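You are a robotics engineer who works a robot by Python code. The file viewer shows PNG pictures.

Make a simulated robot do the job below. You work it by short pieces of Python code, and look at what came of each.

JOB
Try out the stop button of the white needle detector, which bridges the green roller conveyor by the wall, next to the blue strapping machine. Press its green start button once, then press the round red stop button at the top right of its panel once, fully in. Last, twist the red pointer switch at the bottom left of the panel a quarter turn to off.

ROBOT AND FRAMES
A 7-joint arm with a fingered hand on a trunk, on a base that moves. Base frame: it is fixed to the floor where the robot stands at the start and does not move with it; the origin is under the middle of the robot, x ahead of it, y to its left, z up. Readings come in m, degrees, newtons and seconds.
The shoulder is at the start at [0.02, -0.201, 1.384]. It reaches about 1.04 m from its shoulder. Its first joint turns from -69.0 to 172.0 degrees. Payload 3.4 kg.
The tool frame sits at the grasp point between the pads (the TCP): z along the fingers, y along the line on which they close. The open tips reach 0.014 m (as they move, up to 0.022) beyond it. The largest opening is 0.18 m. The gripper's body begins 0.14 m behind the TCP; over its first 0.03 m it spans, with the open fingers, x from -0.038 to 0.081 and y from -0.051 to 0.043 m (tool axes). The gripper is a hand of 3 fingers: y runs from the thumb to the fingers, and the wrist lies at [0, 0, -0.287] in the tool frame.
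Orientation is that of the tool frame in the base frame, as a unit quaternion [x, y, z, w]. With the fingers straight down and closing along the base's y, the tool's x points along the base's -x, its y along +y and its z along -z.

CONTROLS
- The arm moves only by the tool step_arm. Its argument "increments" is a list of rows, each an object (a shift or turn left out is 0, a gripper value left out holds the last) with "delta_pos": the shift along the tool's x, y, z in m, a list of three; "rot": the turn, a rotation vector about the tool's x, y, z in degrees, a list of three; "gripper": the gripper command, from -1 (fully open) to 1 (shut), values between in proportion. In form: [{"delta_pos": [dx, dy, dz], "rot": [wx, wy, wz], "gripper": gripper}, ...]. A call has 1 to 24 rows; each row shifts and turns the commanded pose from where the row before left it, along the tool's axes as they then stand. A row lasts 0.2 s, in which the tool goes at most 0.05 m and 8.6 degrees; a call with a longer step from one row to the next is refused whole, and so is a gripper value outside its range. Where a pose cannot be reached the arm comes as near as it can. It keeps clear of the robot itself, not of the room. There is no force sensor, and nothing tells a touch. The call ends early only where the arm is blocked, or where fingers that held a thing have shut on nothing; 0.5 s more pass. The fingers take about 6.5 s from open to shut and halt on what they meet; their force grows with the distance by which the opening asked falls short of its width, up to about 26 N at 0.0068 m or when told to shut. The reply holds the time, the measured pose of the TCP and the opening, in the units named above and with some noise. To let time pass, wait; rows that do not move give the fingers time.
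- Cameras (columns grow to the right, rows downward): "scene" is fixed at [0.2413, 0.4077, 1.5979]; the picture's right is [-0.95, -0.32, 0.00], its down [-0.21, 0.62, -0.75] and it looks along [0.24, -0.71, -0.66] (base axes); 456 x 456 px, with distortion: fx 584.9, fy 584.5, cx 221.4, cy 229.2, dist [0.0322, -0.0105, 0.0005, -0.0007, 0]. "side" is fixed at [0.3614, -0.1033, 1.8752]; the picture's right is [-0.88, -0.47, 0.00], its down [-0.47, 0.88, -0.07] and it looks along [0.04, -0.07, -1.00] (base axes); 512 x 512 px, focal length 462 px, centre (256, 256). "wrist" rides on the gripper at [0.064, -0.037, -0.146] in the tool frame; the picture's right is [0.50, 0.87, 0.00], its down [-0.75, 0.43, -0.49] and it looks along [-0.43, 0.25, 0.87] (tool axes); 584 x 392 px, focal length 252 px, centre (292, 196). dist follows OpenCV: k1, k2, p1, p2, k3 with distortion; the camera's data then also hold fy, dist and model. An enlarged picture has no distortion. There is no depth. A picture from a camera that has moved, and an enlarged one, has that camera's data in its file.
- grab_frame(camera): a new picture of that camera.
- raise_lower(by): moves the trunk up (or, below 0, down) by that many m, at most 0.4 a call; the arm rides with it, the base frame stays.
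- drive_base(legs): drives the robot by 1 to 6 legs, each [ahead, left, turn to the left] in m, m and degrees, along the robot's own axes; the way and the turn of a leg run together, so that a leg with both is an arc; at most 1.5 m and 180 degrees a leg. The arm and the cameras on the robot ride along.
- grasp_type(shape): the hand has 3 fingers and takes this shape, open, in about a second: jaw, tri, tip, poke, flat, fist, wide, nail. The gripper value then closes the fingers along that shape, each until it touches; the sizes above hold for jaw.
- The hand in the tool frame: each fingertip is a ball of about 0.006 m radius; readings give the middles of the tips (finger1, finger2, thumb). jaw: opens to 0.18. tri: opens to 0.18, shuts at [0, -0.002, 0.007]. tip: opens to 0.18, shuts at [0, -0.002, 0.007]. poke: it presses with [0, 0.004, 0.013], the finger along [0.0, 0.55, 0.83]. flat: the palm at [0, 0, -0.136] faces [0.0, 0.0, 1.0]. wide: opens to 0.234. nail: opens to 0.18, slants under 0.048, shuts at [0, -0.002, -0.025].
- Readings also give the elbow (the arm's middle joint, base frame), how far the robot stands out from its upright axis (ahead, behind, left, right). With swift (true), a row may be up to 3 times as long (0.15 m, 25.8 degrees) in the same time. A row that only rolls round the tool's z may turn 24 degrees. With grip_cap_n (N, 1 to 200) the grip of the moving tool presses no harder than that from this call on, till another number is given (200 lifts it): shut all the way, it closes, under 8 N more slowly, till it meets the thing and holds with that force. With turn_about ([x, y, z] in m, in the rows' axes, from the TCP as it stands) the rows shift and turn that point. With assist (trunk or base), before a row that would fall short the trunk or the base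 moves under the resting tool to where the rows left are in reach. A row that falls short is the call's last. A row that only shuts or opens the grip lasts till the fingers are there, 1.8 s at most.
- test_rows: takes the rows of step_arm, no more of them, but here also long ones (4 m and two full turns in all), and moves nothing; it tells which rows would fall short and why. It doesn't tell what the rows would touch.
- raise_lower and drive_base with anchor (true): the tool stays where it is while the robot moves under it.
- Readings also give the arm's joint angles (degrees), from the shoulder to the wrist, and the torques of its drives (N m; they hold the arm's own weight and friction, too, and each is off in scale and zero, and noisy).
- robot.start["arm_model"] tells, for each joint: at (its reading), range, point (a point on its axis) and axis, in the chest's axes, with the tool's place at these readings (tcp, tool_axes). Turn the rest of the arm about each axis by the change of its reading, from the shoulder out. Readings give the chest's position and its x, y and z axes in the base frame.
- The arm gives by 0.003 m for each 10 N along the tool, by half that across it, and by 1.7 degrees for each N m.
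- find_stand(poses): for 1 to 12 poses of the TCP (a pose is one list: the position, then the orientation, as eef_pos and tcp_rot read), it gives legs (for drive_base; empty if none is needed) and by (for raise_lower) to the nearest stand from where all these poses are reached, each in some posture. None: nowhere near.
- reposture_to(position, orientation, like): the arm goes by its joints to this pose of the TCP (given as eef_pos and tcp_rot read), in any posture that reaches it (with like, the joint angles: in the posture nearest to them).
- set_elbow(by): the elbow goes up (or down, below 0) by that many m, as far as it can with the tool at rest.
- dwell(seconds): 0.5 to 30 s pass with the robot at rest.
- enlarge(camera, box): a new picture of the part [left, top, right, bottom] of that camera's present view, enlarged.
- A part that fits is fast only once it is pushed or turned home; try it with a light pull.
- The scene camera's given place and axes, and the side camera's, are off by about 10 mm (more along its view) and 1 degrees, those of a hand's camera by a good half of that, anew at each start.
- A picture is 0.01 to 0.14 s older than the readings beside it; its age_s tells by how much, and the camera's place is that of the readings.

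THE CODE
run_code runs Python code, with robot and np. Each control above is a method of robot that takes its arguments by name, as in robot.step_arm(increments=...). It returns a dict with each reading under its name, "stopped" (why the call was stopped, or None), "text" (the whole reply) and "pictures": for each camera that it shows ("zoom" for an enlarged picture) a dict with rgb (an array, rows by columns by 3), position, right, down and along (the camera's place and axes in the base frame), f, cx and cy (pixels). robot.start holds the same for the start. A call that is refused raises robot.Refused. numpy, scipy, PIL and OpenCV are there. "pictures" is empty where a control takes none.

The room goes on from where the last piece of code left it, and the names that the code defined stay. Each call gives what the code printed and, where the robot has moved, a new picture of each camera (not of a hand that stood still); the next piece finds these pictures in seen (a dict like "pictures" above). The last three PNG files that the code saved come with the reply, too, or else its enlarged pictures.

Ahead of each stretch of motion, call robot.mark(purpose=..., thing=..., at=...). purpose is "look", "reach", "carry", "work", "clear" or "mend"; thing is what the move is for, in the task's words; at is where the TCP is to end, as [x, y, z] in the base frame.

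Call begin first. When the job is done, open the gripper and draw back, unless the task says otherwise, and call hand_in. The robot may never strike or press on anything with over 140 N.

Request:
begin()

```text
The code runs in /workdir/runs/start0.
time: 0.0
eef_pos: [0.3516, -0.5315, 1.1674]
tcp_rot: [-0.001, 1.0, 0.0, 0.0]
opening: 0.1799
shape: jaw
fingertips: [[0.0824, 0.0479, 0.0069], [-0.0833, 0.0478, 0.0069], [-0.0002, -0.0959, 0.0071]]
joint angles: [63.4, 100.6, -54.2, 123.9, 98.9, -95.3, -64.8]
joint torques: [6.81, 9.57, 10.08, -1.56, -0.87, -0.06, -0.11]
elbow: [-0.012, -0.5862, 1.4214]
trunk travel left (down, up): [-0.489, 0.053]
robot x, y, heading: [0.0009, -0.002, 0.1]
stands out: [0.444, 0.287, 0.269, 0.666]
chest position: [0.0017, -0.009, 1.384]
chest axes: [[1.0, 0.0, -0.0027], [0.0, 1.0, 0.0063], [0.0027, -0.0063, 1.0]]
at 0 s; pictures: scene, wrist, side
```

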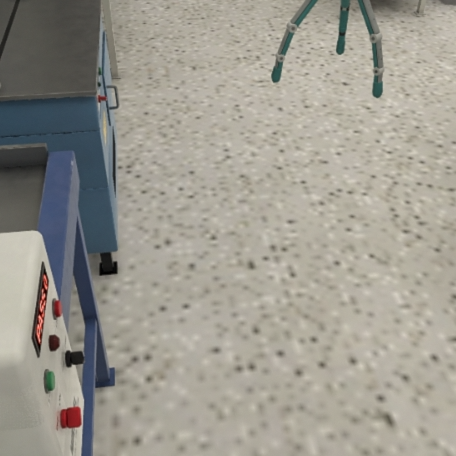

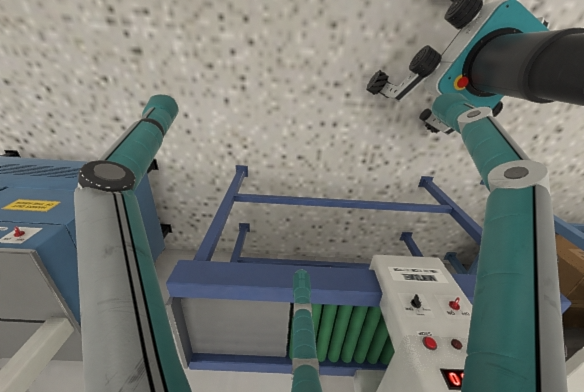

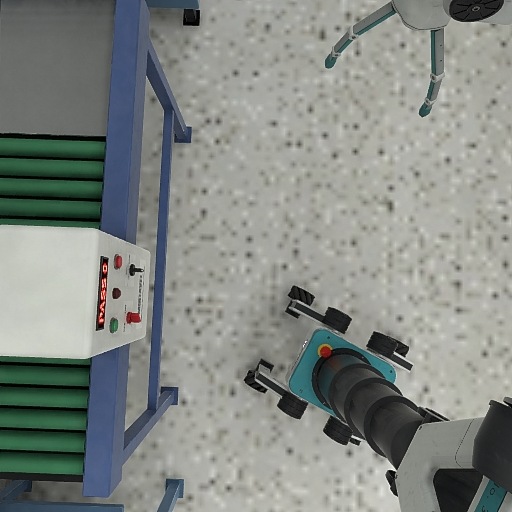

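```python
from PIL import Image
print(robot.start.keys())
print(robot.start['arm_model'])
for k,p in robot.start['pictures'].items():
    print(k,{a:b for a,b in p.items() if a!='rgb'})
Z={}
for cam,box in [('scene',[0,250,190,456]),('side',[70,235,180,345]),('wrist',[370,250,510,390])]:
    r=robot.enlarge(camera=cam,box=box)
    p=r['pictures']['zoom'];Z[cam]=p
    print(cam,p['rgb'].shape,{a:b for a,b in p.items() if a!='rgb'})
    Image.fromarray(p['rgb']).save(f'z_{cam}.png')
```

```text
dict_keys(['stopped', 'text', 'time', 'eef_pos', 'tcp_rot', 'opening', 'shape', 'fingertips', 'joint angles', 'joint torques', 'elbow', 'trunk travel left (down, up)', 'robot x, y, heading', 'stands out', 'chest position', 'chest axes', 'pictures', 'arm_model'])
{'at': [63.36, 100.57, -54.24, 123.94, 98.86, -95.27, -64.8], 'range': [[-66.0, 170.0], [-23.0, 147.0], [-147.0, 147.0], [2.0, 144.0], [-164.0, 164.0], [-115.0, 115.0], [-172.0, 172.0]], 'point': [[0.0186, -0.1174, 0.0013], [0.0185, -0.1923, 0.0018], [-0.0004, -0.3057, 0.012], [-0.0133, -0.5751, 0.0411], [0.1022, -0.5555, 0.0565], [0.3479, -0.5127, 0.0789], [0.3481, -0.5134, 0.0239]], 'axis': [[0.0, -1.0, 0.0063], [-0.4475, -0.0056, -0.8943], [-0.1641, -0.9825, 0.0882], [-0.1506, 0.1134, 0.9821], [0.9004, 0.4259, 0.0889], [0.4265, -0.9044, 0.013], [0.003, -0.013, -0.9999]], 'slides': [False, False, False, False, False, False, False], 'tcp': [0.3488, -0.5164, -0.2083], 'tool_axes': [[-1.0, -0.0009, -0.0029], [-0.0009, 0.9999, -0.013], [0.003, -0.013, -0.9999]]}
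scene {'position': array([0.2413, 0.4077, 1.5979]), 'right': array([-0.9473, -0.3203,  0.    ]), 'down': array([-0.2108,  0.6235, -0.7529]), 'along': array([ 0.2411, -0.7132, -0.6581]), 'f': 584.9, 'cx': 221.4, 'cy': 229.2, 'fy': 584.5, 'dist': array([ 0.0322, -0.0105,  0.0005, -0.0007,  0.    ]), 'model': 'radial', 'age_s': 0.111}
wrist {'position': array([ 0.2879, -0.5681,  1.31  ]), 'right': array([-0.5011,  0.8654, -0.0022]), 'down': array([0.7529, 0.4373, 0.4919]), 'along': array([ 0.4266,  0.2448, -0.8707]), 'f': 252.0, 'cx': 292.0, 'cy': 196.0, 'age_s': 0.132}
side {'position': array([ 0.3614, -0.1033,  1.8752]), 'right': array([-0.8831, -0.4692,  0.    ]), 'down': array([-0.4679,  0.8807, -0.0746]), 'along': array([ 0.035 , -0.0659, -0.9972]), 'f': 462.0, 'cx': 256.0, 'cy': 256.0, 'age_s': 0.099}
scene (456, 456, 3) {'position': array([0.2413, 0.4077, 1.5979]), 'right': array([-0.9473, -0.3203,  0.    ]), 'down': array([-0.2108,  0.6235, -0.7529]), 'along': array([ 0.2411, -0.7132, -0.6581]), 'f': 1300.2, 'cx': 507.4, 'cy': -45.9, 'age_s': 0.111}
side (512, 512, 3) {'position': array([ 0.3614, -0.1033,  1.8752]), 'right': array([-0.8831, -0.4692,  0.    ]), 'down': array([-0.4679,  0.8807, -0.0746]), 'along': array([ 0.035 , -0.0659, -0.9972]), 'f': 2150.6, 'cx': 865.7, 'cy': 97.7, 'age_s': 0.099}
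wrist (392, 584, 3) {'position': array([ 0.2879, -0.5681,  1.31  ]), 'right': array([-0.5011,  0.8654, -0.0022]), 'down': array([0.7529, 0.4373, 0.4919]), 'along': array([ 0.4266,  0.2448, -0.8707]), 'f': 705.6, 'cx': -122.4, 'cy': -151.2, 'age_s': 0.132}
at 0 s; pictures: z_scene.png, z_side.png, z_wrist.png
```

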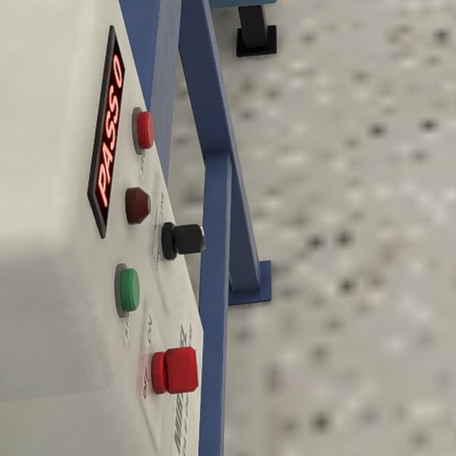

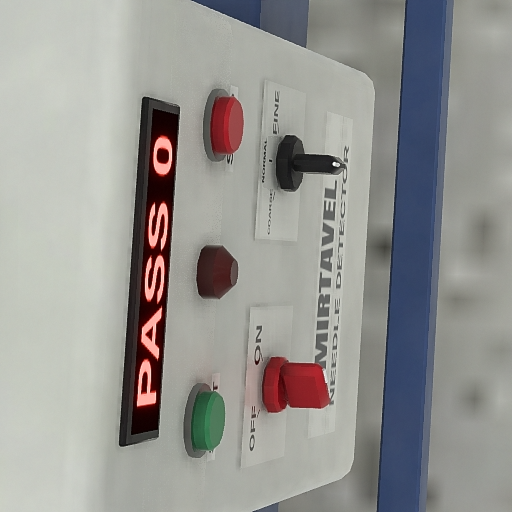

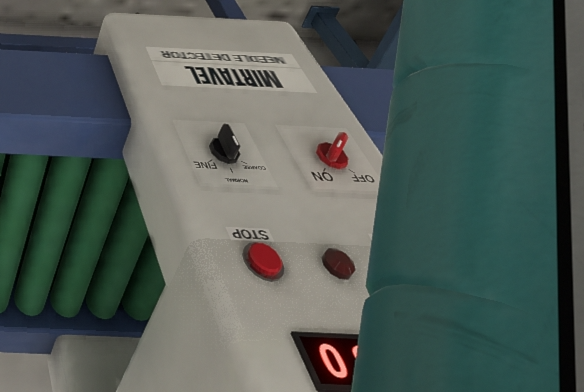

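```python
Z2={}
for cam,box in [('scene',[15,290,110,440]),('side',[90,250,160,340]),('wrist',[400,285,480,360])]:
    r=robot.enlarge(camera=cam,box=box)
    p=r['pictures']['zoom'];Z2[cam]=p
    print(cam,p['rgb'].shape,{a:b for a,b in p.items() if a!='rgb'})
    im=Image.fromarray(p['rgb']);im=im.resize((im.width*2,im.height*2),Image.LANCZOS);im.save(f'z_{cam}.png')
```

```text
scene (456, 456, 3) {'position': array([0.2413, 0.4077, 1.5979]), 'right': array([-0.9473, -0.3203,  0.    ]), 'down': array([-0.2108,  0.6235, -0.7529]), 'along': array([ 0.2411, -0.7132, -0.6581]), 'f': 1787.6, 'cx': 710.9, 'cy': -184.9, 'age_s': 0.111}
side (512, 512, 3) {'position': array([ 0.3614, -0.1033,  1.8752]), 'right': array([-0.8831, -0.4692,  0.    ]), 'down': array([-0.4679,  0.8807, -0.0746]), 'along': array([ 0.035 , -0.0659, -0.9972]), 'f': 2628.5, 'cx': 1001.2, 'cy': 34.1, 'age_s': 0.099}
wrist (392, 584, 3) {'position': array([ 0.2879, -0.5681,  1.31  ]), 'right': array([-0.5011,  0.8654, -0.0022]), 'down': array([0.7529, 0.4373, 0.4919]), 'along': array([ 0.4266,  0.2448, -0.8707]), 'f': 1317.1, 'cx': -481.5, 'cy': -465.2, 'age_s': 0.132}
at 0 s; pictures: z_scene.png, z_side.png, z_wrist.png
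```

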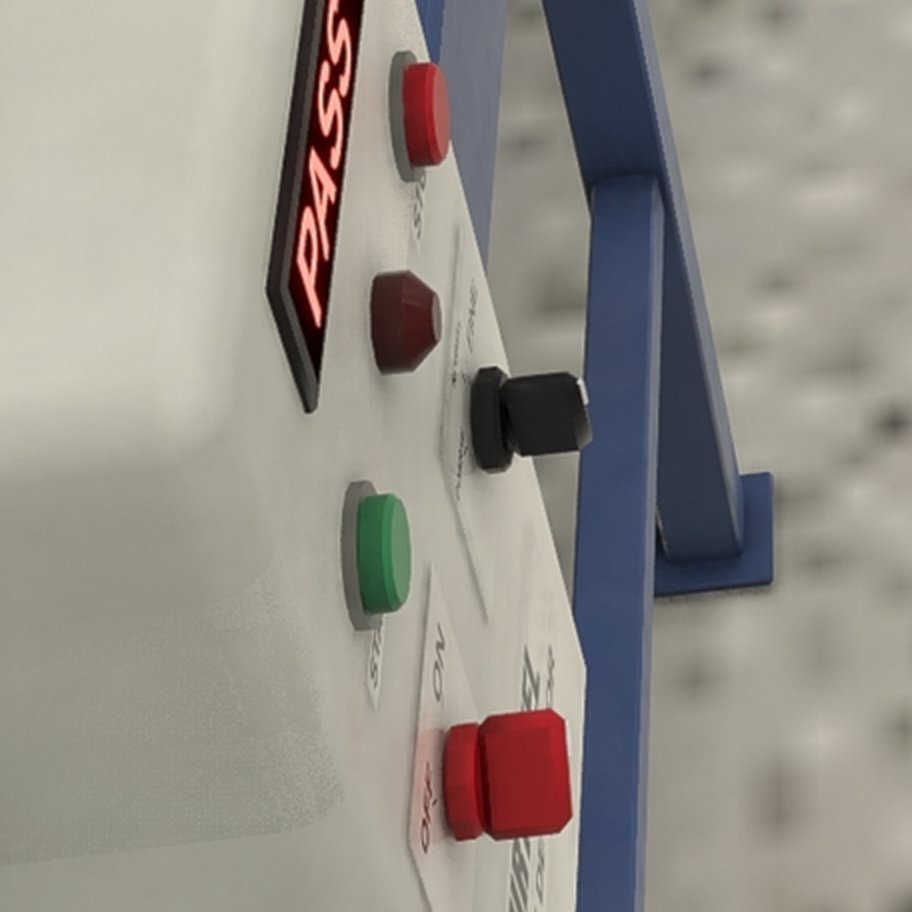

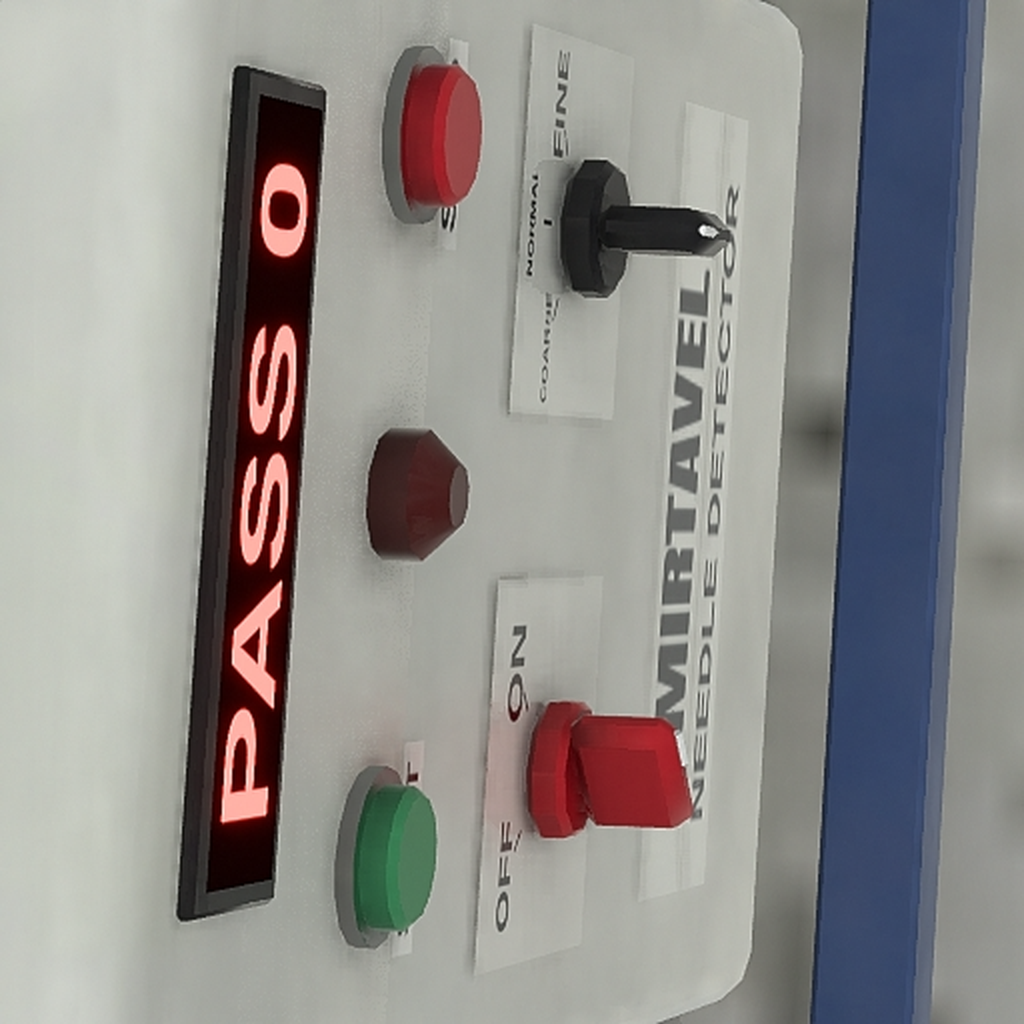

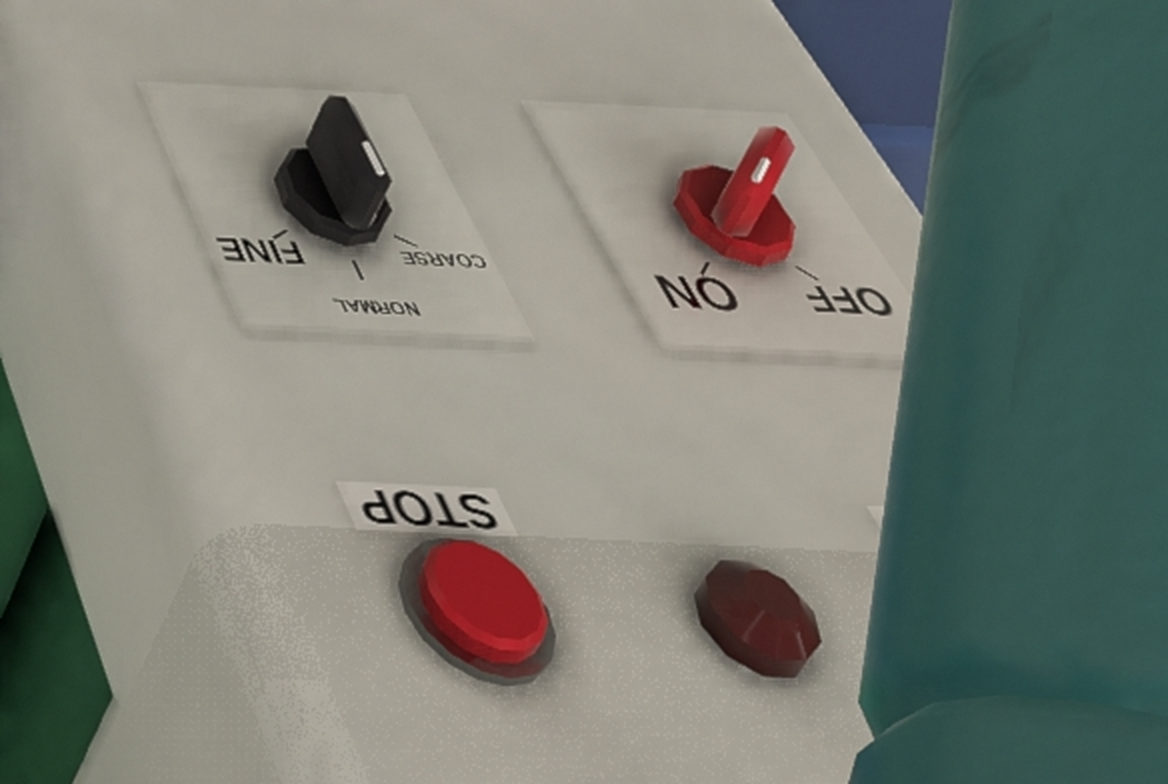

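```python
from scipy.spatial.transform import Rotation as Rot
np.set_printoptions(precision=4,suppress=True,linewidth=150)
def ray(p,u,v,s=1):
    u=(u+0.5)/s-0.5 if False else u/s; v=v/s
    d=p['along']+p['right']*(u-p['cx'])/p['f']+p['down']*(v-p['cy'])/p.get('fy',p['f'])
    return np.array(p['position']),d/np.linalg.norm(d)
def tri(rs):
    A=np.zeros((3,3));b=np.zeros(3)
    for o,d in rs:
        M=np.eye(3)-np.outer(d,d);A+=M;b+=M@o
    x=np.linalg.solve(A,b)
    return x,[np.linalg.norm(np.cross(x-o,d)) for o,d in rs]
def proj(p,X):
    d=np.array(X)-p['position'];z=d@p['along']
    return np.array([p['cx']+p['f']*(d@p['right'])/z,p['cy']+p.get('fy',p['f'])*(d@p['down'])/z])
F={'stop':dict(scene=(438,113),side=(461,136),wrist=(490,594)),
'lamp':dict(scene=(437,322),side=(459,496),wrist=(764,598)),
'green':dict(scene=(400,553),side=(418,858)),
'bmark':dict(scene=(583,391),side=(707,234),wrist=(373,158)),
'rmark':dict(side=(683,750),wrist=(761,169)),
'bTR':dict(side=(534,24),wrist=(245,337),scene=(458,225)),
'bTL':dict(side=(508,412),wrist=(536,345)),
'bBL':dict(side=(612,419),wrist=(408,94),scene=(490,622)),
'bBR':dict(side=(634,58),wrist=(138,82)),
'rTR':dict(side=(498,577),wrist=(663,350),scene=(433,565)),
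'rBR':dict(side=(603,576),wrist=(521,100)),
'rTL':dict(side=(474,973),scene=(407,845)),
'rBL':dict(side=(582,945),wrist=(790,114)),
}
P={}
for k,f in F.items():
    x,e=tri([ray(Z2[c],*uv,2) for c,uv in f.items()]);P[k]=x
    print(k,x,np.array(e))
pts=np.array([P[k] for k in ['bTR','bTL','bBL','bBR','rTR','rBR','rTL','rBL']])
c=pts.mean(0);print(np.linalg.svd(pts-c))
```

```text
stop [ 0.6177 -0.0274  0.9855] [0.0044 0.0019 0.0048]
lamp [0.5887 0.0245 0.9852] [0.0036 0.0005 0.0036]
green [0.5652 0.0795 0.9913] [0.0015 0.0015]
bmark [ 0.5957 -0.0263  0.8927] [0.0055 0.0009 0.005 ]
rmark [0.5513 0.0601 0.8883] [0.0022 0.0022]
bTR [ 0.6356 -0.0451  0.9203] [0.0028 0.004  0.0044]
bTL [0.6026 0.0169 0.9192] [0.0026 0.0026]
bBL [0.6037 0.0166 0.8523] [0.0005 0.0062 0.0063]
bBR [ 0.6322 -0.0462  0.8498] [0.0026 0.0026]
rTR [0.591  0.0435 0.9211] [0.0011 0.0051 0.0044]
rBR [0.5886 0.0448 0.8488] [0.0027 0.0027]
rTL [0.5614 0.1059 0.9269] [0.0017 0.0017]
rBL [0.5575 0.1086 0.8488] [0.0028 0.0028]
SVDResult(U=array([[ 0.4905,  0.3473, -0.4794, -0.107 , -0.0399,  0.2446,  0.1432,  0.5618],
       [ 0.0846,  0.3276,  0.6058, -0.5583,  0.0406, -0.1015,  0.4359,  0.0702],
       [ 0.0931, -0.3272, -0.4831, -0.3104,  0.4183, -0.3438,  0.4277, -0.28  ],
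       [ 0.4922, -0.3451,  0.3488,  0.5835,  0.1012, -0.0659,  0.3804,  0.1314],
       [-0.0832,  0.3438,  0.1023,  0.1927,  0.8786,  0.108 , -0.2025,  0.0512],
       [-0.0914, -0.366 ,  0.0529, -0.1896,  0.1117,  0.8724,  0.186 , -0.1042],
       [-0.4835,  0.393 , -0.1832,  0.4028, -0.1286,  0.0853,  0.6175, -0.1041],
       [-0.5022, -0.3733,  0.036 , -0.0695,  0.1025, -0.1654,  0.0706,  0.748 ]]), S=array([0.1729, 0.102 , 0.0022]), Vh=array([[ 0.4379, -0.899 , -0.0114],
       [ 0.0259, -0.    ,  0.9997],
       [-0.8987, -0.438 ,  0.0233]]))
at 0 s; pictures: none, as the robot has not moved
```

```python
S0=robot.start
def pose(r): return np.array(r['eef_pos']),Rot.from_quat(r['tcp_rot'])
p0,R0=pose(S0)
W=S0['pictures']['wrist']
tips=[p0+R0.apply(t) for t in S0['fingertips']]
T0={}
ims=[]
for i,t in enumerate(tips):
    u,v=proj(W,t);print(u,v)
    r=robot.enlarge(camera='wrist',box=[int(u-48),int(v-32),int(u+49),int(v+33)]);p=r['pictures']['zoom'];T0[i]=(p,r)
    import cv2
    im=p['rgb'].copy();q=proj(p,t);rad=0.006*p['f']/((t-p['position'])@p['along'])
    cv2.circle(im,(int(q[0]),int(q[1])),int(rad),(255,0,0),1);ims.append(im);print(q,rad)
Image.fromarray(np.vstack(ims)).save('tips.png')
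nin=np.array([0.899,0.438,0]);nin/=np.linalg.norm(nin);up=np.array([0,0,1.]);left=np.cross(up,nin)
def Rtool(roll,n=None):
    n=nin if n is None else n
    l=np.cross(up,n);l/=np.linalg.norm(l)
    return Rot.from_matrix(np.c_[np.cross(l,n),l,n])*Rot.from_euler('z',roll,degrees=True)
def rows_from(path,p,R,grip=None):
    rows=[]
    for i,(q,Q) in enumerate(path):
        row=dict(delta_pos=R.inv().apply(q-p).tolist(),rot=(R.inv()*Q).as_rotvec(degrees=True).tolist())
        if grip is not None: row['gripper']=float(grip[i] if hasattr(grip,'__len__') else grip)
        rows.append(row);p,R=q,Q
    return rows
sw=np.array([0.551,0.064,0.885])
for roll in [0,45]:
    print(Rtool(roll).as_matrix())
    path=[(P['green']-0.1*nin,Rtool(roll)),(P['green'],Rtool(roll)),(P['stop']-0.04*nin,Rtool(roll)),(P['stop'],Rtool(roll)),(sw-0.08*nin,Rtool(45)),(sw,Rtool(45)),(sw,Rtool(-45)),(sw-0.15*nin,Rtool(-45))]
    print(robot.test_rows(increments=rows_from(path,p0,R0))['text'])
```

```text
437.9992774458889 106.33224296293808
[295.0083 194.9432] 63.74938771098992
291.88085851292385 283.3819214968587
[294.2827 195.2946] 42.629777305623854
145.72236543541914 105.67857560012379
[293.3158 197.1077] 63.58366073838034
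[[ 0.    -0.438  0.899]
 [ 0.     0.899  0.438]
 [-1.     0.     0.   ]]
would fall short: row 1, 2, 3, 4, 5, 6, 7, 8 (row 1: joint 4 at its end (1 is at the shoulder); short by 0.479 m and 73.0 degrees; another posture of the arm reaches the last pose; with assist the robot looks for a place from which the rows are in reach)
fingertips at the last pose, as now bent (base frame): [[0.433, -0.02, 0.792], [0.381, 0.086, 0.91], [0.451, -0.058, 0.953]]
[[-0.3097 -0.3097  0.899 ]
 [ 0.6357  0.6357  0.438 ]
 [-0.7071  0.7071  0.    ]]
would fall short: row 1, 2, 3, 4, 5, 6, 7, 8 (row 1: joint 4, 5 at its end (1 is at the shoulder); short by 0.373 m and 56.0 degrees; another posture of the arm reaches the last pose; with assist the robot looks for a place from which the rows are in reach)
fingertips at the last pose, as now bent (base frame): [[0.433, -0.02, 0.792], [0.381, 0.086, 0.91], [0.451, -0.058, 0.953]]
at 0 s; pictures: scene, wrist, side, tips.png
```

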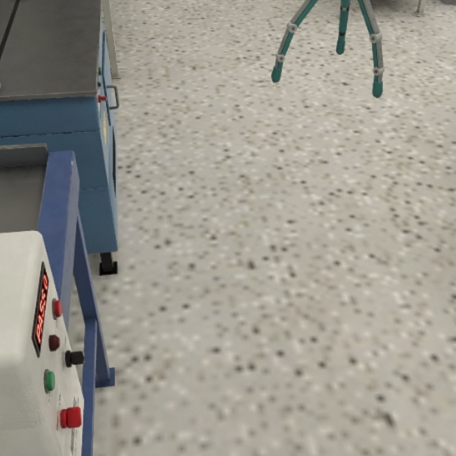

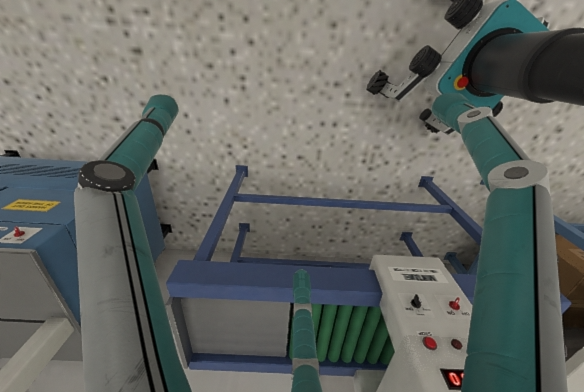

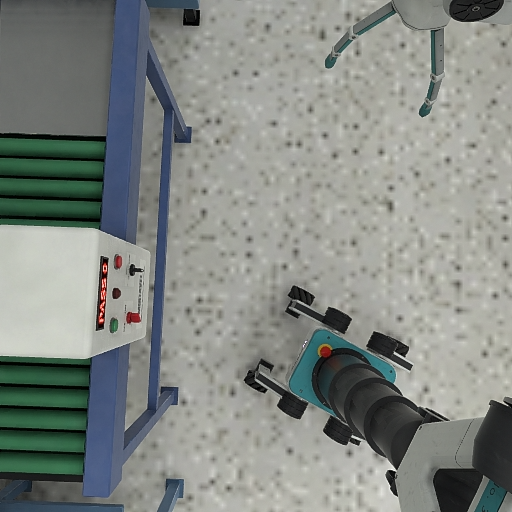

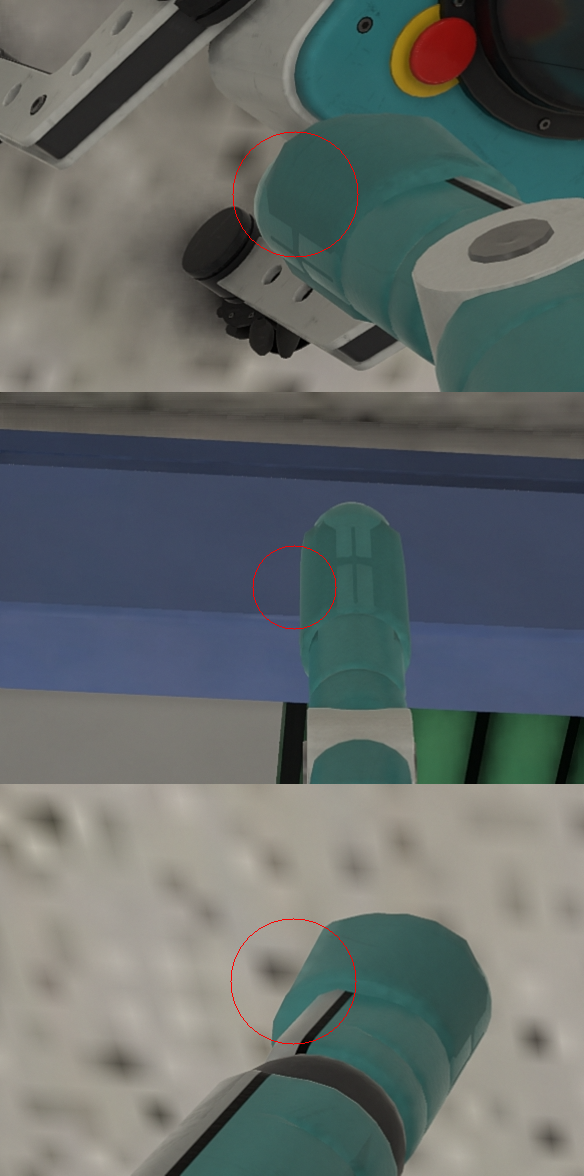

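```python
from scipy.spatial.transform import Slerp
from scipy.optimize import least_squares
sh=np.array([0.02,-0.201,1.384])
def arc(pa,Ra,pb,Rb,n,bulge=0.03):
    wa=pa+Ra.apply([0,0,-0.287])-sh;wb=pb+Rb.apply([0,0,-0.287])-sh
    sl=Slerp([0,1],Rot.concatenate([Ra,Rb]));out=[]
    la,lb=np.linalg.norm(wa),np.linalg.norm(wb);ax=np.cross(wa,wb);ang=np.arccos(wa@wb/la/lb);ax/=np.linalg.norm(ax)
    v=np.minimum(np.minimum(np.arange(1,n+1),np.arange(n,0,-1))/3,1);ts=np.cumsum(v)/v.sum()
    for t in np.clip(ts,0,1):
        w=Rot.from_rotvec(ax*ang*t).apply(wa/la)*(la+(lb-la)*t+bulge*np.sin(np.pi*t))+sh
        Q=sl(t);out.append((w+Q.apply([0,0,0.287]),Q))
    return out
for roll in [0,45,90,135,180,-135,-90]:
    path=arc(p0,R0,P['green']-0.09*nin,Rtool(roll),16)
    rs=45 if -45<=roll<=135 else 225
    path2=path+[(P['green'],Rtool(roll)),(P['stop']-0.04*nin,Rtool(roll)),(P['stop'],Rtool(roll)),(sw-0.08*nin,Rtool(rs)),(sw,Rtool(rs)),(sw,Rtool(rs-90)),(sw-0.12*nin,Rtool(rs-90))]
    r=robot.test_rows(increments=rows_from(path2,p0,R0));print(roll,r['text'])
    if roll==45:
        for q,Q in path: print(q,q@nin,Q.apply([0,0,1]))
print(r.keys())
print(P['green']@nin)
```

```text
0 every row is in reach
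fingertips at the last pose, as now bent (base frame): [[0.459, -0.007, 0.792], [0.408, 0.099, 0.91], [0.478, -0.045, 0.953]]
45 every row is in reach
fingertips at the last pose, as now bent (base frame): [[0.46, -0.007, 0.792], [0.408, 0.099, 0.909], [0.478, -0.045, 0.953]]
[ 0.3693 -0.5218  1.1527] 0.10343333182117016 [ 0.0306  0.0217 -0.9993]
[ 0.4034 -0.501   1.1239] 0.14319538104028093 [ 0.0921  0.0645 -0.9937]
[ 0.4509 -0.4666  1.0827] 0.20098417585396952 [ 0.1841  0.1264 -0.9747]
[ 0.4932 -0.4286  1.0443] 0.25566691113378 [ 0.275   0.185  -0.9435]
[ 0.5294 -0.3874  1.0095] 0.3062618012451745 [ 0.3636  0.2394 -0.9003]
[ 0.5587 -0.3434  0.9792] 0.3518396938210619 [ 0.4486  0.289  -0.8457]
[ 0.5804 -0.2973  0.954 ] 0.3915687988276892 [ 0.5291  0.3331 -0.7805]
[ 0.5943 -0.25    0.9348] 0.4247544716619457 [ 0.6038  0.3712 -0.7054]
[ 0.6001 -0.2023  0.922 ] 0.45087027126714757 [ 0.6719  0.4028 -0.6215]
[ 0.598  -0.1553  0.9162] 0.46957740436387024 [ 0.7325  0.4273 -0.5299]
[ 0.5882 -0.1098  0.9175] 0.48073087236020007 [ 0.7848  0.4446 -0.4317]
[ 0.5713 -0.0668  0.9261] 0.4843720248907319 [ 0.8281  0.4544 -0.3283]
[ 0.5479 -0.027   0.9416] 0.4807086395566415 [ 0.8618  0.4566 -0.2209]
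[0.5186 0.0088 0.9635] 0.47008493452764094 [ 0.8856  0.4511 -0.111 ]
[0.4963 0.0302 0.9814] 0.4593519708176909 [ 0.8957  0.4432 -0.037 ]
[0.4843 0.0401 0.9913] 0.4529449368436682 [0.899 0.438 0.   ]
90 every row is in reach
fingertips at the last pose, as now bent (base frame): [[0.459, -0.007, 0.792], [0.408, 0.099, 0.91], [0.478, -0.045, 0.953]]
135 every row is in reach
fingertips at the last pose, as now bent (base frame): [[0.46, -0.006, 0.792], [0.408, 0.099, 0.91], [0.478, -0.045, 0.953]]
180 every row is in reach
fingertips at the last pose, as now bent (base frame): [[0.438, 0.038, 0.978], [0.489, -0.068, 0.861], [0.419, 0.077, 0.817]]
-135 every row is in reach
fingertips at the last pose, as now bent (base frame): [[0.438, 0.038, 0.978], [0.489, -0.068, 0.86], [0.419, 0.077, 0.817]]
-90 every row is in reach
fingertips at the last pose, as now bent (base frame): [[0.438, 0.038, 0.977], [0.489, -0.068, 0.86], [0.419, 0.077, 0.817]]
dict_keys(['stopped', 'text', 'every row is in reach', 'fingertips at the last pose, as now bent (base frame)', 'pictures'])
0.5429449368436682
at 0 s; pictures: scene, wrist, side
```

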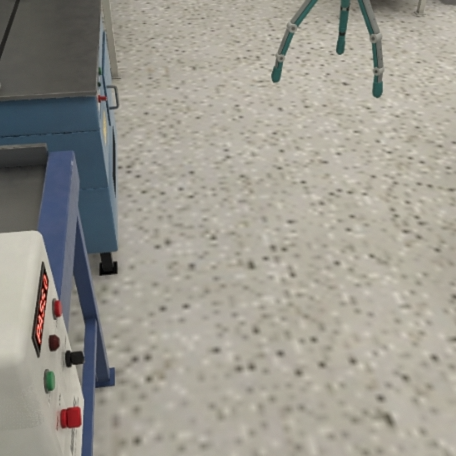

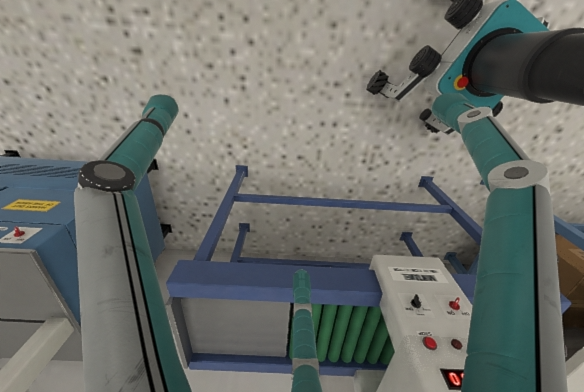

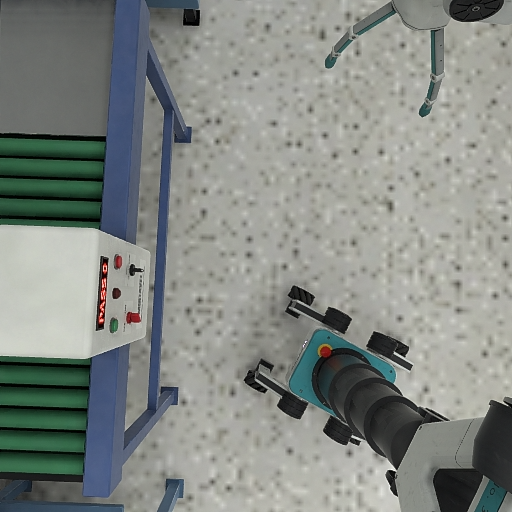

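```python
# fixed-camera close-ups of the open fingertips (for calibration), robot at rest
C0={}
for cam,box in [('scene',[260,0,400,140]),('side',[310,0,450,140])]:
    C0[cam]=robot.enlarge(camera=cam,box=box)['pictures']['zoom']
G=np.array([0.563,0.078,0.986])
pre=G-0.085*nin
robot.mark(purpose='reach',thing='green start button',at=pre.tolist())
r=robot.grasp_type(shape='poke');print(r['text']);last=r
def arc2(pa,Ra,pb,Rb,n,bulge=0.02,lag=1.35):
    wa=pa+Ra.apply([0,0,-0.287])-sh;wb=pb+Rb.apply([0,0,-0.287])-sh
    sl=Slerp([0,1],Rot.concatenate([Ra,Rb]));out=[]
    la,lb=np.linalg.norm(wa),np.linalg.norm(wb);ax=np.cross(wa,wb);ang=np.arccos(wa@wb/la/lb);ax/=np.linalg.norm(ax)
    v=np.minimum(np.minimum(np.arange(1,n+1)/2,np.arange(n,0,-1)/3),1);ts=np.cumsum(v)/v.sum()
    for t in np.clip(ts,0,1):
        w=Rot.from_rotvec(ax*ang*t).apply(wa/la)*(la+(lb-la)*t+bulge*np.sin(np.pi*t))+sh
        Q=sl(t**lag);out.append((w+Q.apply([0,0,0.287]),Q))
    return out
p,R=pose(r)
path=arc2(p,R,pre,Rtool(45),19,bulge=0.0,lag=1.3)
rows=rows_from(path,p,R)
for (q,Q),row in zip(path,rows): print(q,round(q@nin,3),[round((q+Q.apply(t))@nin,3) for t in r['fingertips']],round(np.linalg.norm(row['delta_pos']),3),round(np.linalg.norm(row['rot']),1))
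print(robot.test_rows(increments=rows)['text'])
```

```text
time: 1.6
eef_pos: [0.3511, -0.5314, 1.1679]
tcp_rot: [-0.001, 1.0, 0.0, -0.001]
opening: 0.0
shape: poke
fingertips: [[0.0129, 0.0075, -0.0454], [-0.0125, 0.0066, -0.041], [-0.0008, 0.0078, 0.0071]]
joint angles: [63.4, 100.6, -54.2, 123.9, 99.0, -95.4, -64.8]
joint torques: [6.35, 9.78, 10.26, -1.68, -0.88, -0.02, -0.08]
elbow: [-0.012, -0.5862, 1.4214]
trunk travel left (down, up): [-0.489, 0.053]
robot x, y, heading: [0.0009, -0.002, 0.1]
stands out: [0.435, 0.287, 0.269, 0.666]
chest position: [0.0017, -0.009, 1.384]
chest axes: [[1.0, 0.0, -0.0027], [0.0, 1.0, 0.0063], [0.0027, -0.0063, 1.0]]
[ 0.3635 -0.5229  1.1497] 0.098 [np.float64(0.089), np.float64(0.111), np.float64(0.102)] 0.024 0.9
[ 0.3905 -0.5009  1.1136] 0.132 [np.float64(0.121), np.float64(0.143), np.float64(0.136)] 0.05 2.9
[ 0.4175 -0.4748  1.0785] 0.167 [np.float64(0.154), np.float64(0.176), np.float64(0.172)] 0.051 3.5
[ 0.4434 -0.4453  1.0452] 0.204 [np.float64(0.187), np.float64(0.21), np.float64(0.209)] 0.051 4.0
[ 0.4677 -0.4131  1.0142] 0.239 [np.float64(0.22), np.float64(0.242), np.float64(0.246)] 0.051 4.4
[ 0.4898 -0.3786  0.9862] 0.275 [np.float64(0.252), np.float64(0.274), np.float64(0.281)] 0.05 4.7
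[ 0.5096 -0.3424  0.9615] 0.308 [np.float64(0.282), np.float64(0.304), np.float64(0.315)] 0.048 4.9
[ 0.5265 -0.3048  0.9406] 0.34 [np.float64(0.311), np.float64(0.332), np.float64(0.347)] 0.046 5.2
[ 0.5404 -0.2664  0.9239] 0.369 [np.float64(0.337), np.float64(0.357), np.float64(0.377)] 0.044 5.4
[ 0.551  -0.2275  0.9116] 0.396 [np.float64(0.361), np.float64(0.38), np.float64(0.404)] 0.042 5.6
[ 0.5579 -0.1888  0.9041] 0.419 [np.float64(0.381), np.float64(0.399), np.float64(0.427)] 0.04 5.8
[ 0.5609 -0.1507  0.9015] 0.438 [np.float64(0.398), np.float64(0.415), np.float64(0.447)] 0.038 5.9
[ 0.5599 -0.1136  0.9038] 0.454 [np.float64(0.411), np.float64(0.426), np.float64(0.462)] 0.037 6.1
[ 0.5545 -0.0781  0.911 ] 0.464 [np.float64(0.421), np.float64(0.434), np.float64(0.473)] 0.037 6.2
[ 0.5446 -0.0445  0.9231] 0.47 [np.float64(0.425), np.float64(0.436), np.float64(0.478)] 0.037 6.4
[ 0.53   -0.0132  0.9398] 0.471 [np.float64(0.425), np.float64(0.434), np.float64(0.479)] 0.038 6.5
[0.5107 0.0153 0.9609] 0.466 [np.float64(0.42), np.float64(0.427), np.float64(0.473)] 0.04 6.6
[0.4952 0.0327 0.9772] 0.459 [np.float64(0.414), np.float64(0.419), np.float64(0.467)] 0.028 4.5
[0.4866 0.0408 0.986 ] 0.455 [np.float64(0.41), np.float64(0.414), np.float64(0.462)] 0.015 2.3
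every row is in reach
fingertips at the last pose, as now bent (base frame): [[0.44, 0.035, 0.981], [0.451, 0.021, 0.999], [0.49, 0.05, 0.991]]
at 2 s; pictures: scene, wrist, side, 022_zoom.png, 023_zoom.png
```

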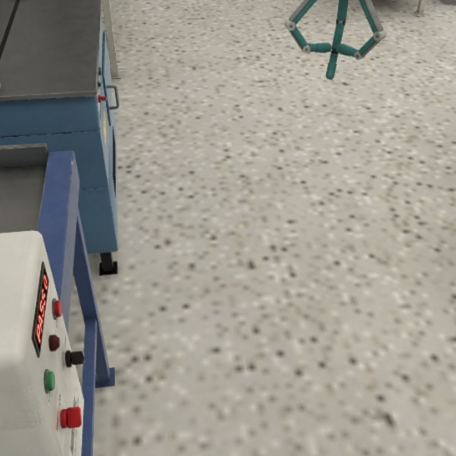

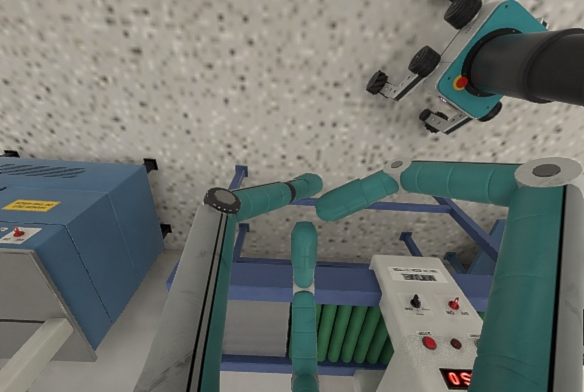

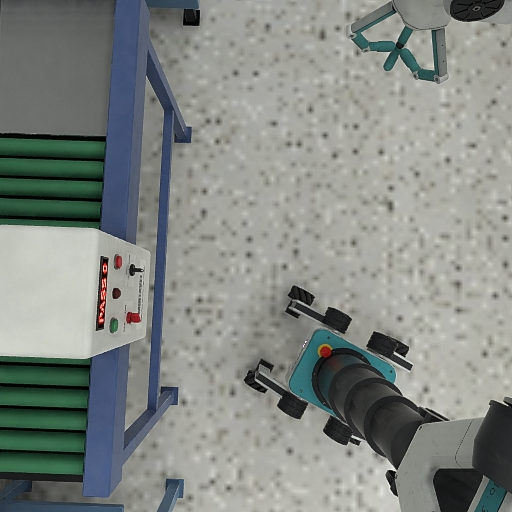

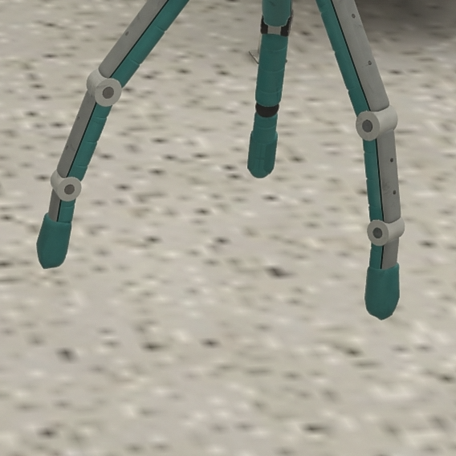

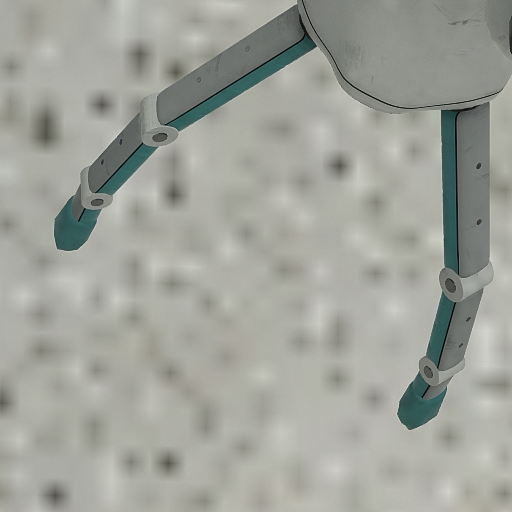

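```python
tipo=np.array(last['fingertips'][2])
Rp=Rtool(45)
pre=G-0.07*nin-Rp.apply(tipo)
path=arc2(p,R,pre,Rp,20,bulge=0.0,lag=1.3)
rows=rows_from(path,p,R)
print(max(np.linalg.norm(x['delta_pos']) for x in rows),max(q@nin for q,Q in path))
robot.mark(purpose='reach',thing='green start button',at=pre.tolist())
r=robot.step_arm(increments=rows);print(r['text']);last=r
cmd=(pre,Rp)
print(pre,Rp.as_quat())
```

```text
0.048646460276881874 0.47747134467256086
time: 7.0
eef_pos: [0.4955, 0.0405, 0.9791]
tcp_rot: [0.118, 0.699, 0.407, 0.577]
opening: 0.0
shape: poke
fingertips: [[0.0145, 0.0078, -0.0462], [-0.0148, 0.0084, -0.0473], [-0.0004, -0.0004, 0.0068]]
joint angles: [-24.5, -5.0, -20.9, 103.0, -51.0, 10.5, -7.8]
joint torques: [0.98, -4.55, -1.74, 8.21, -0.68, 0.63, -0.19]
elbow: [-0.1138, -0.1541, 1.0241]
joints allow a turn about the tool's z of: [210.0, -30.0]
trunk travel left (down, up): [-0.489, 0.053]
robot x, y, heading: [0.0009, -0.002, 0.1]
stands out: [0.513, 0.289, 0.269, 0.268]
chest position: [0.0022, -0.0026, 1.3831]
chest axes: [[1.0, 0.0, -0.002], [0.0, 1.0, 0.002], [0.002, -0.002, 1.0]]
[0.4959 0.0398 0.9799] [0.1169 0.6974 0.4105 0.5758]
at 7 s; pictures: scene, wrist, side
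```

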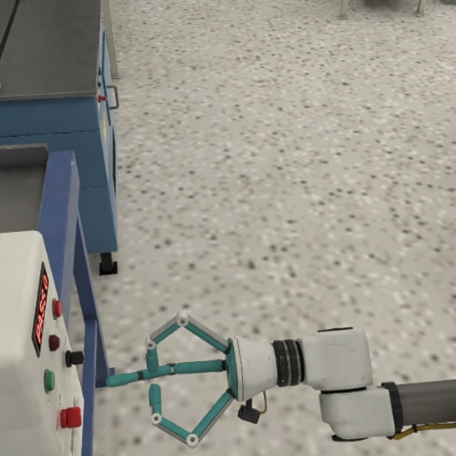

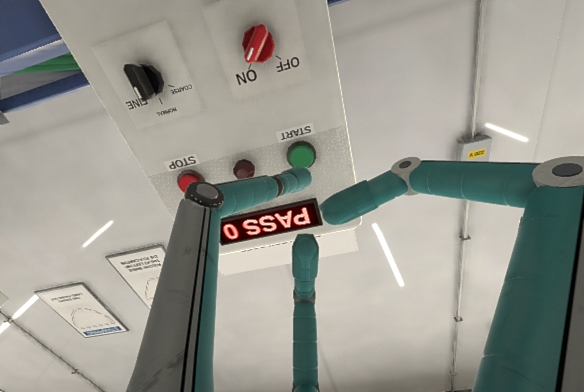

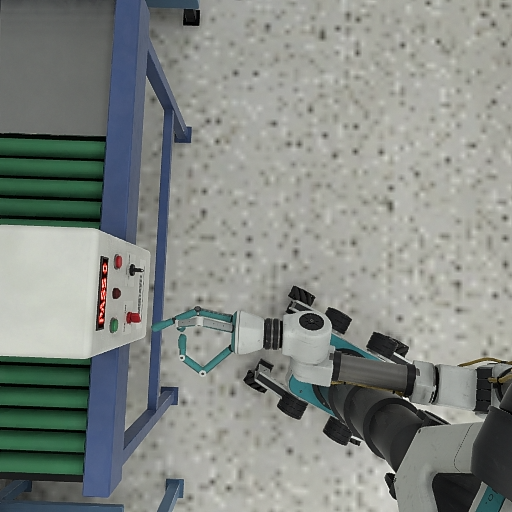

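```python
Z3={}
def zoom(cam,box,name,s=2):
    r=robot.enlarge(camera=cam,box=box);p=r['pictures']['zoom']
    im=Image.fromarray(p['rgb']);im=im.resize((im.width*s,im.height*s),Image.LANCZOS);im.save(name+'.png')
    return p,r
S1=last
Z3['scene'],r=zoom('scene',[35,335,135,435],'a');print(r['text'])
Z3['side'],r=zoom('side',[100,275,186,361],'b')
Z3['wrist'],r=zoom('wrist',[85,5,385,206],'c')
```

```text
4.58 times; it has an f, cx and cy of its own
at 7 s; pictures: a.png, b.png, c.png
```

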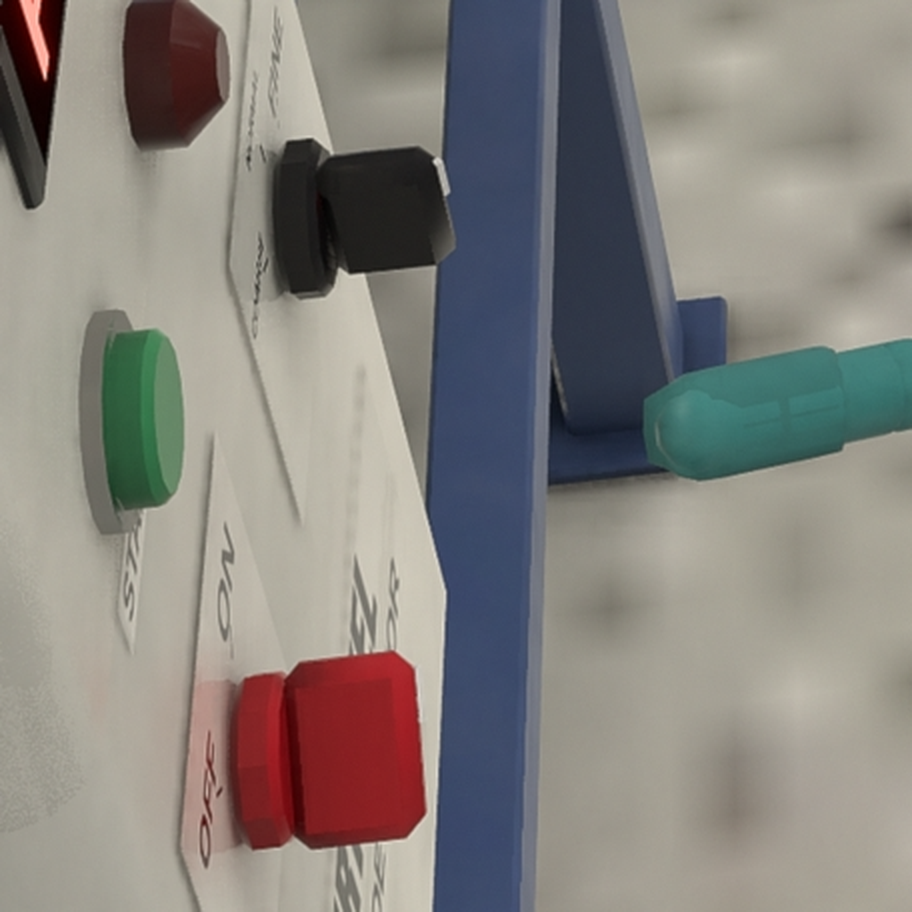

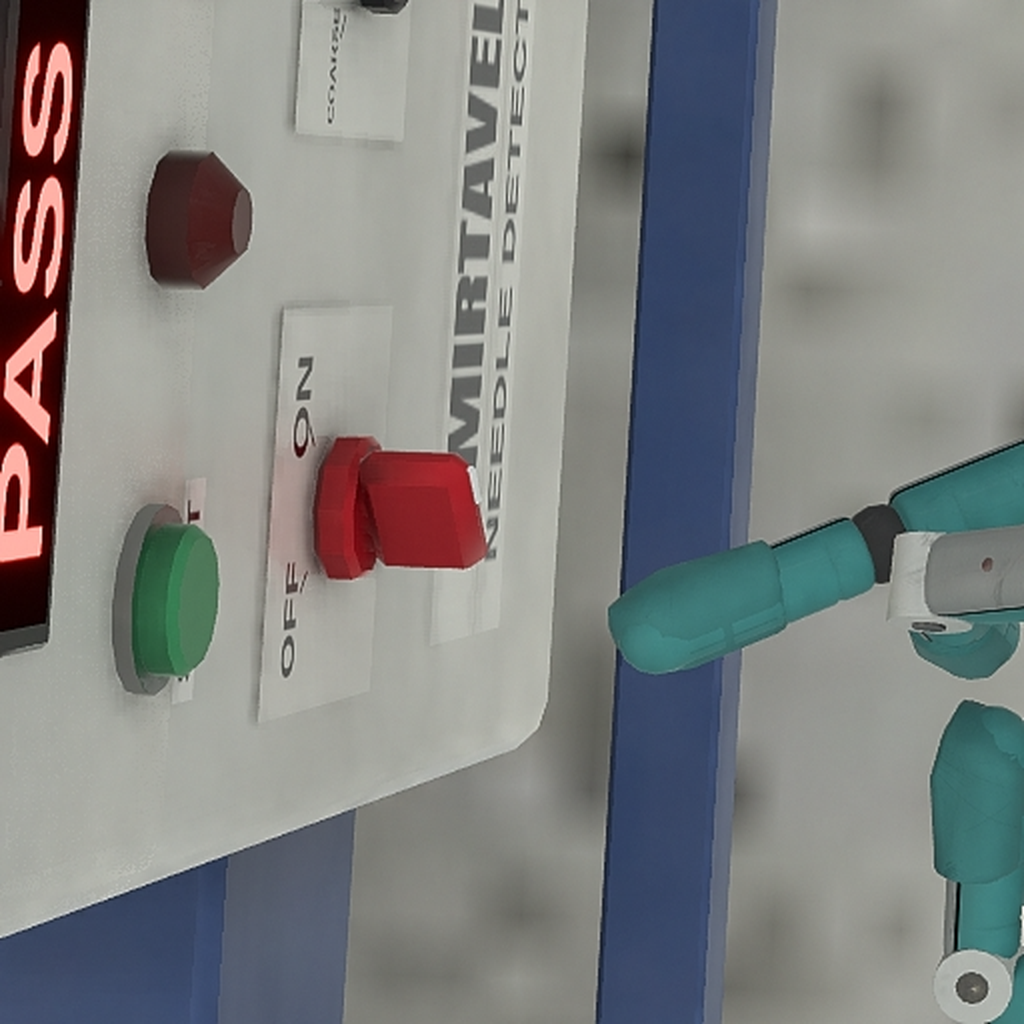

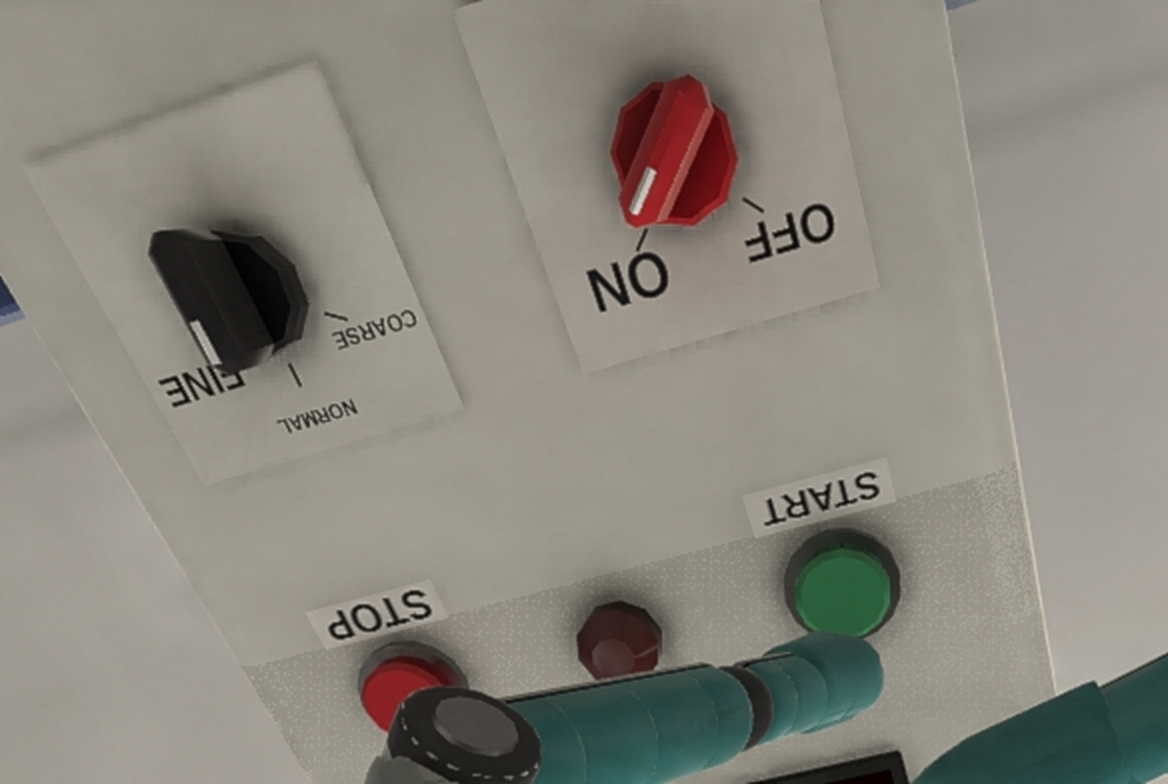

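```python
Z3['wg'],r=zoom('wrist',[225,115,355,202],'a')
Z3['ws'],r=zoom('wrist',[190,0,340,101],'b')
Z3['wb'],r=zoom('wrist',[60,20,230,134],'c')
```

```text
at 7 s; pictures: a.png, b.png, c.png
```

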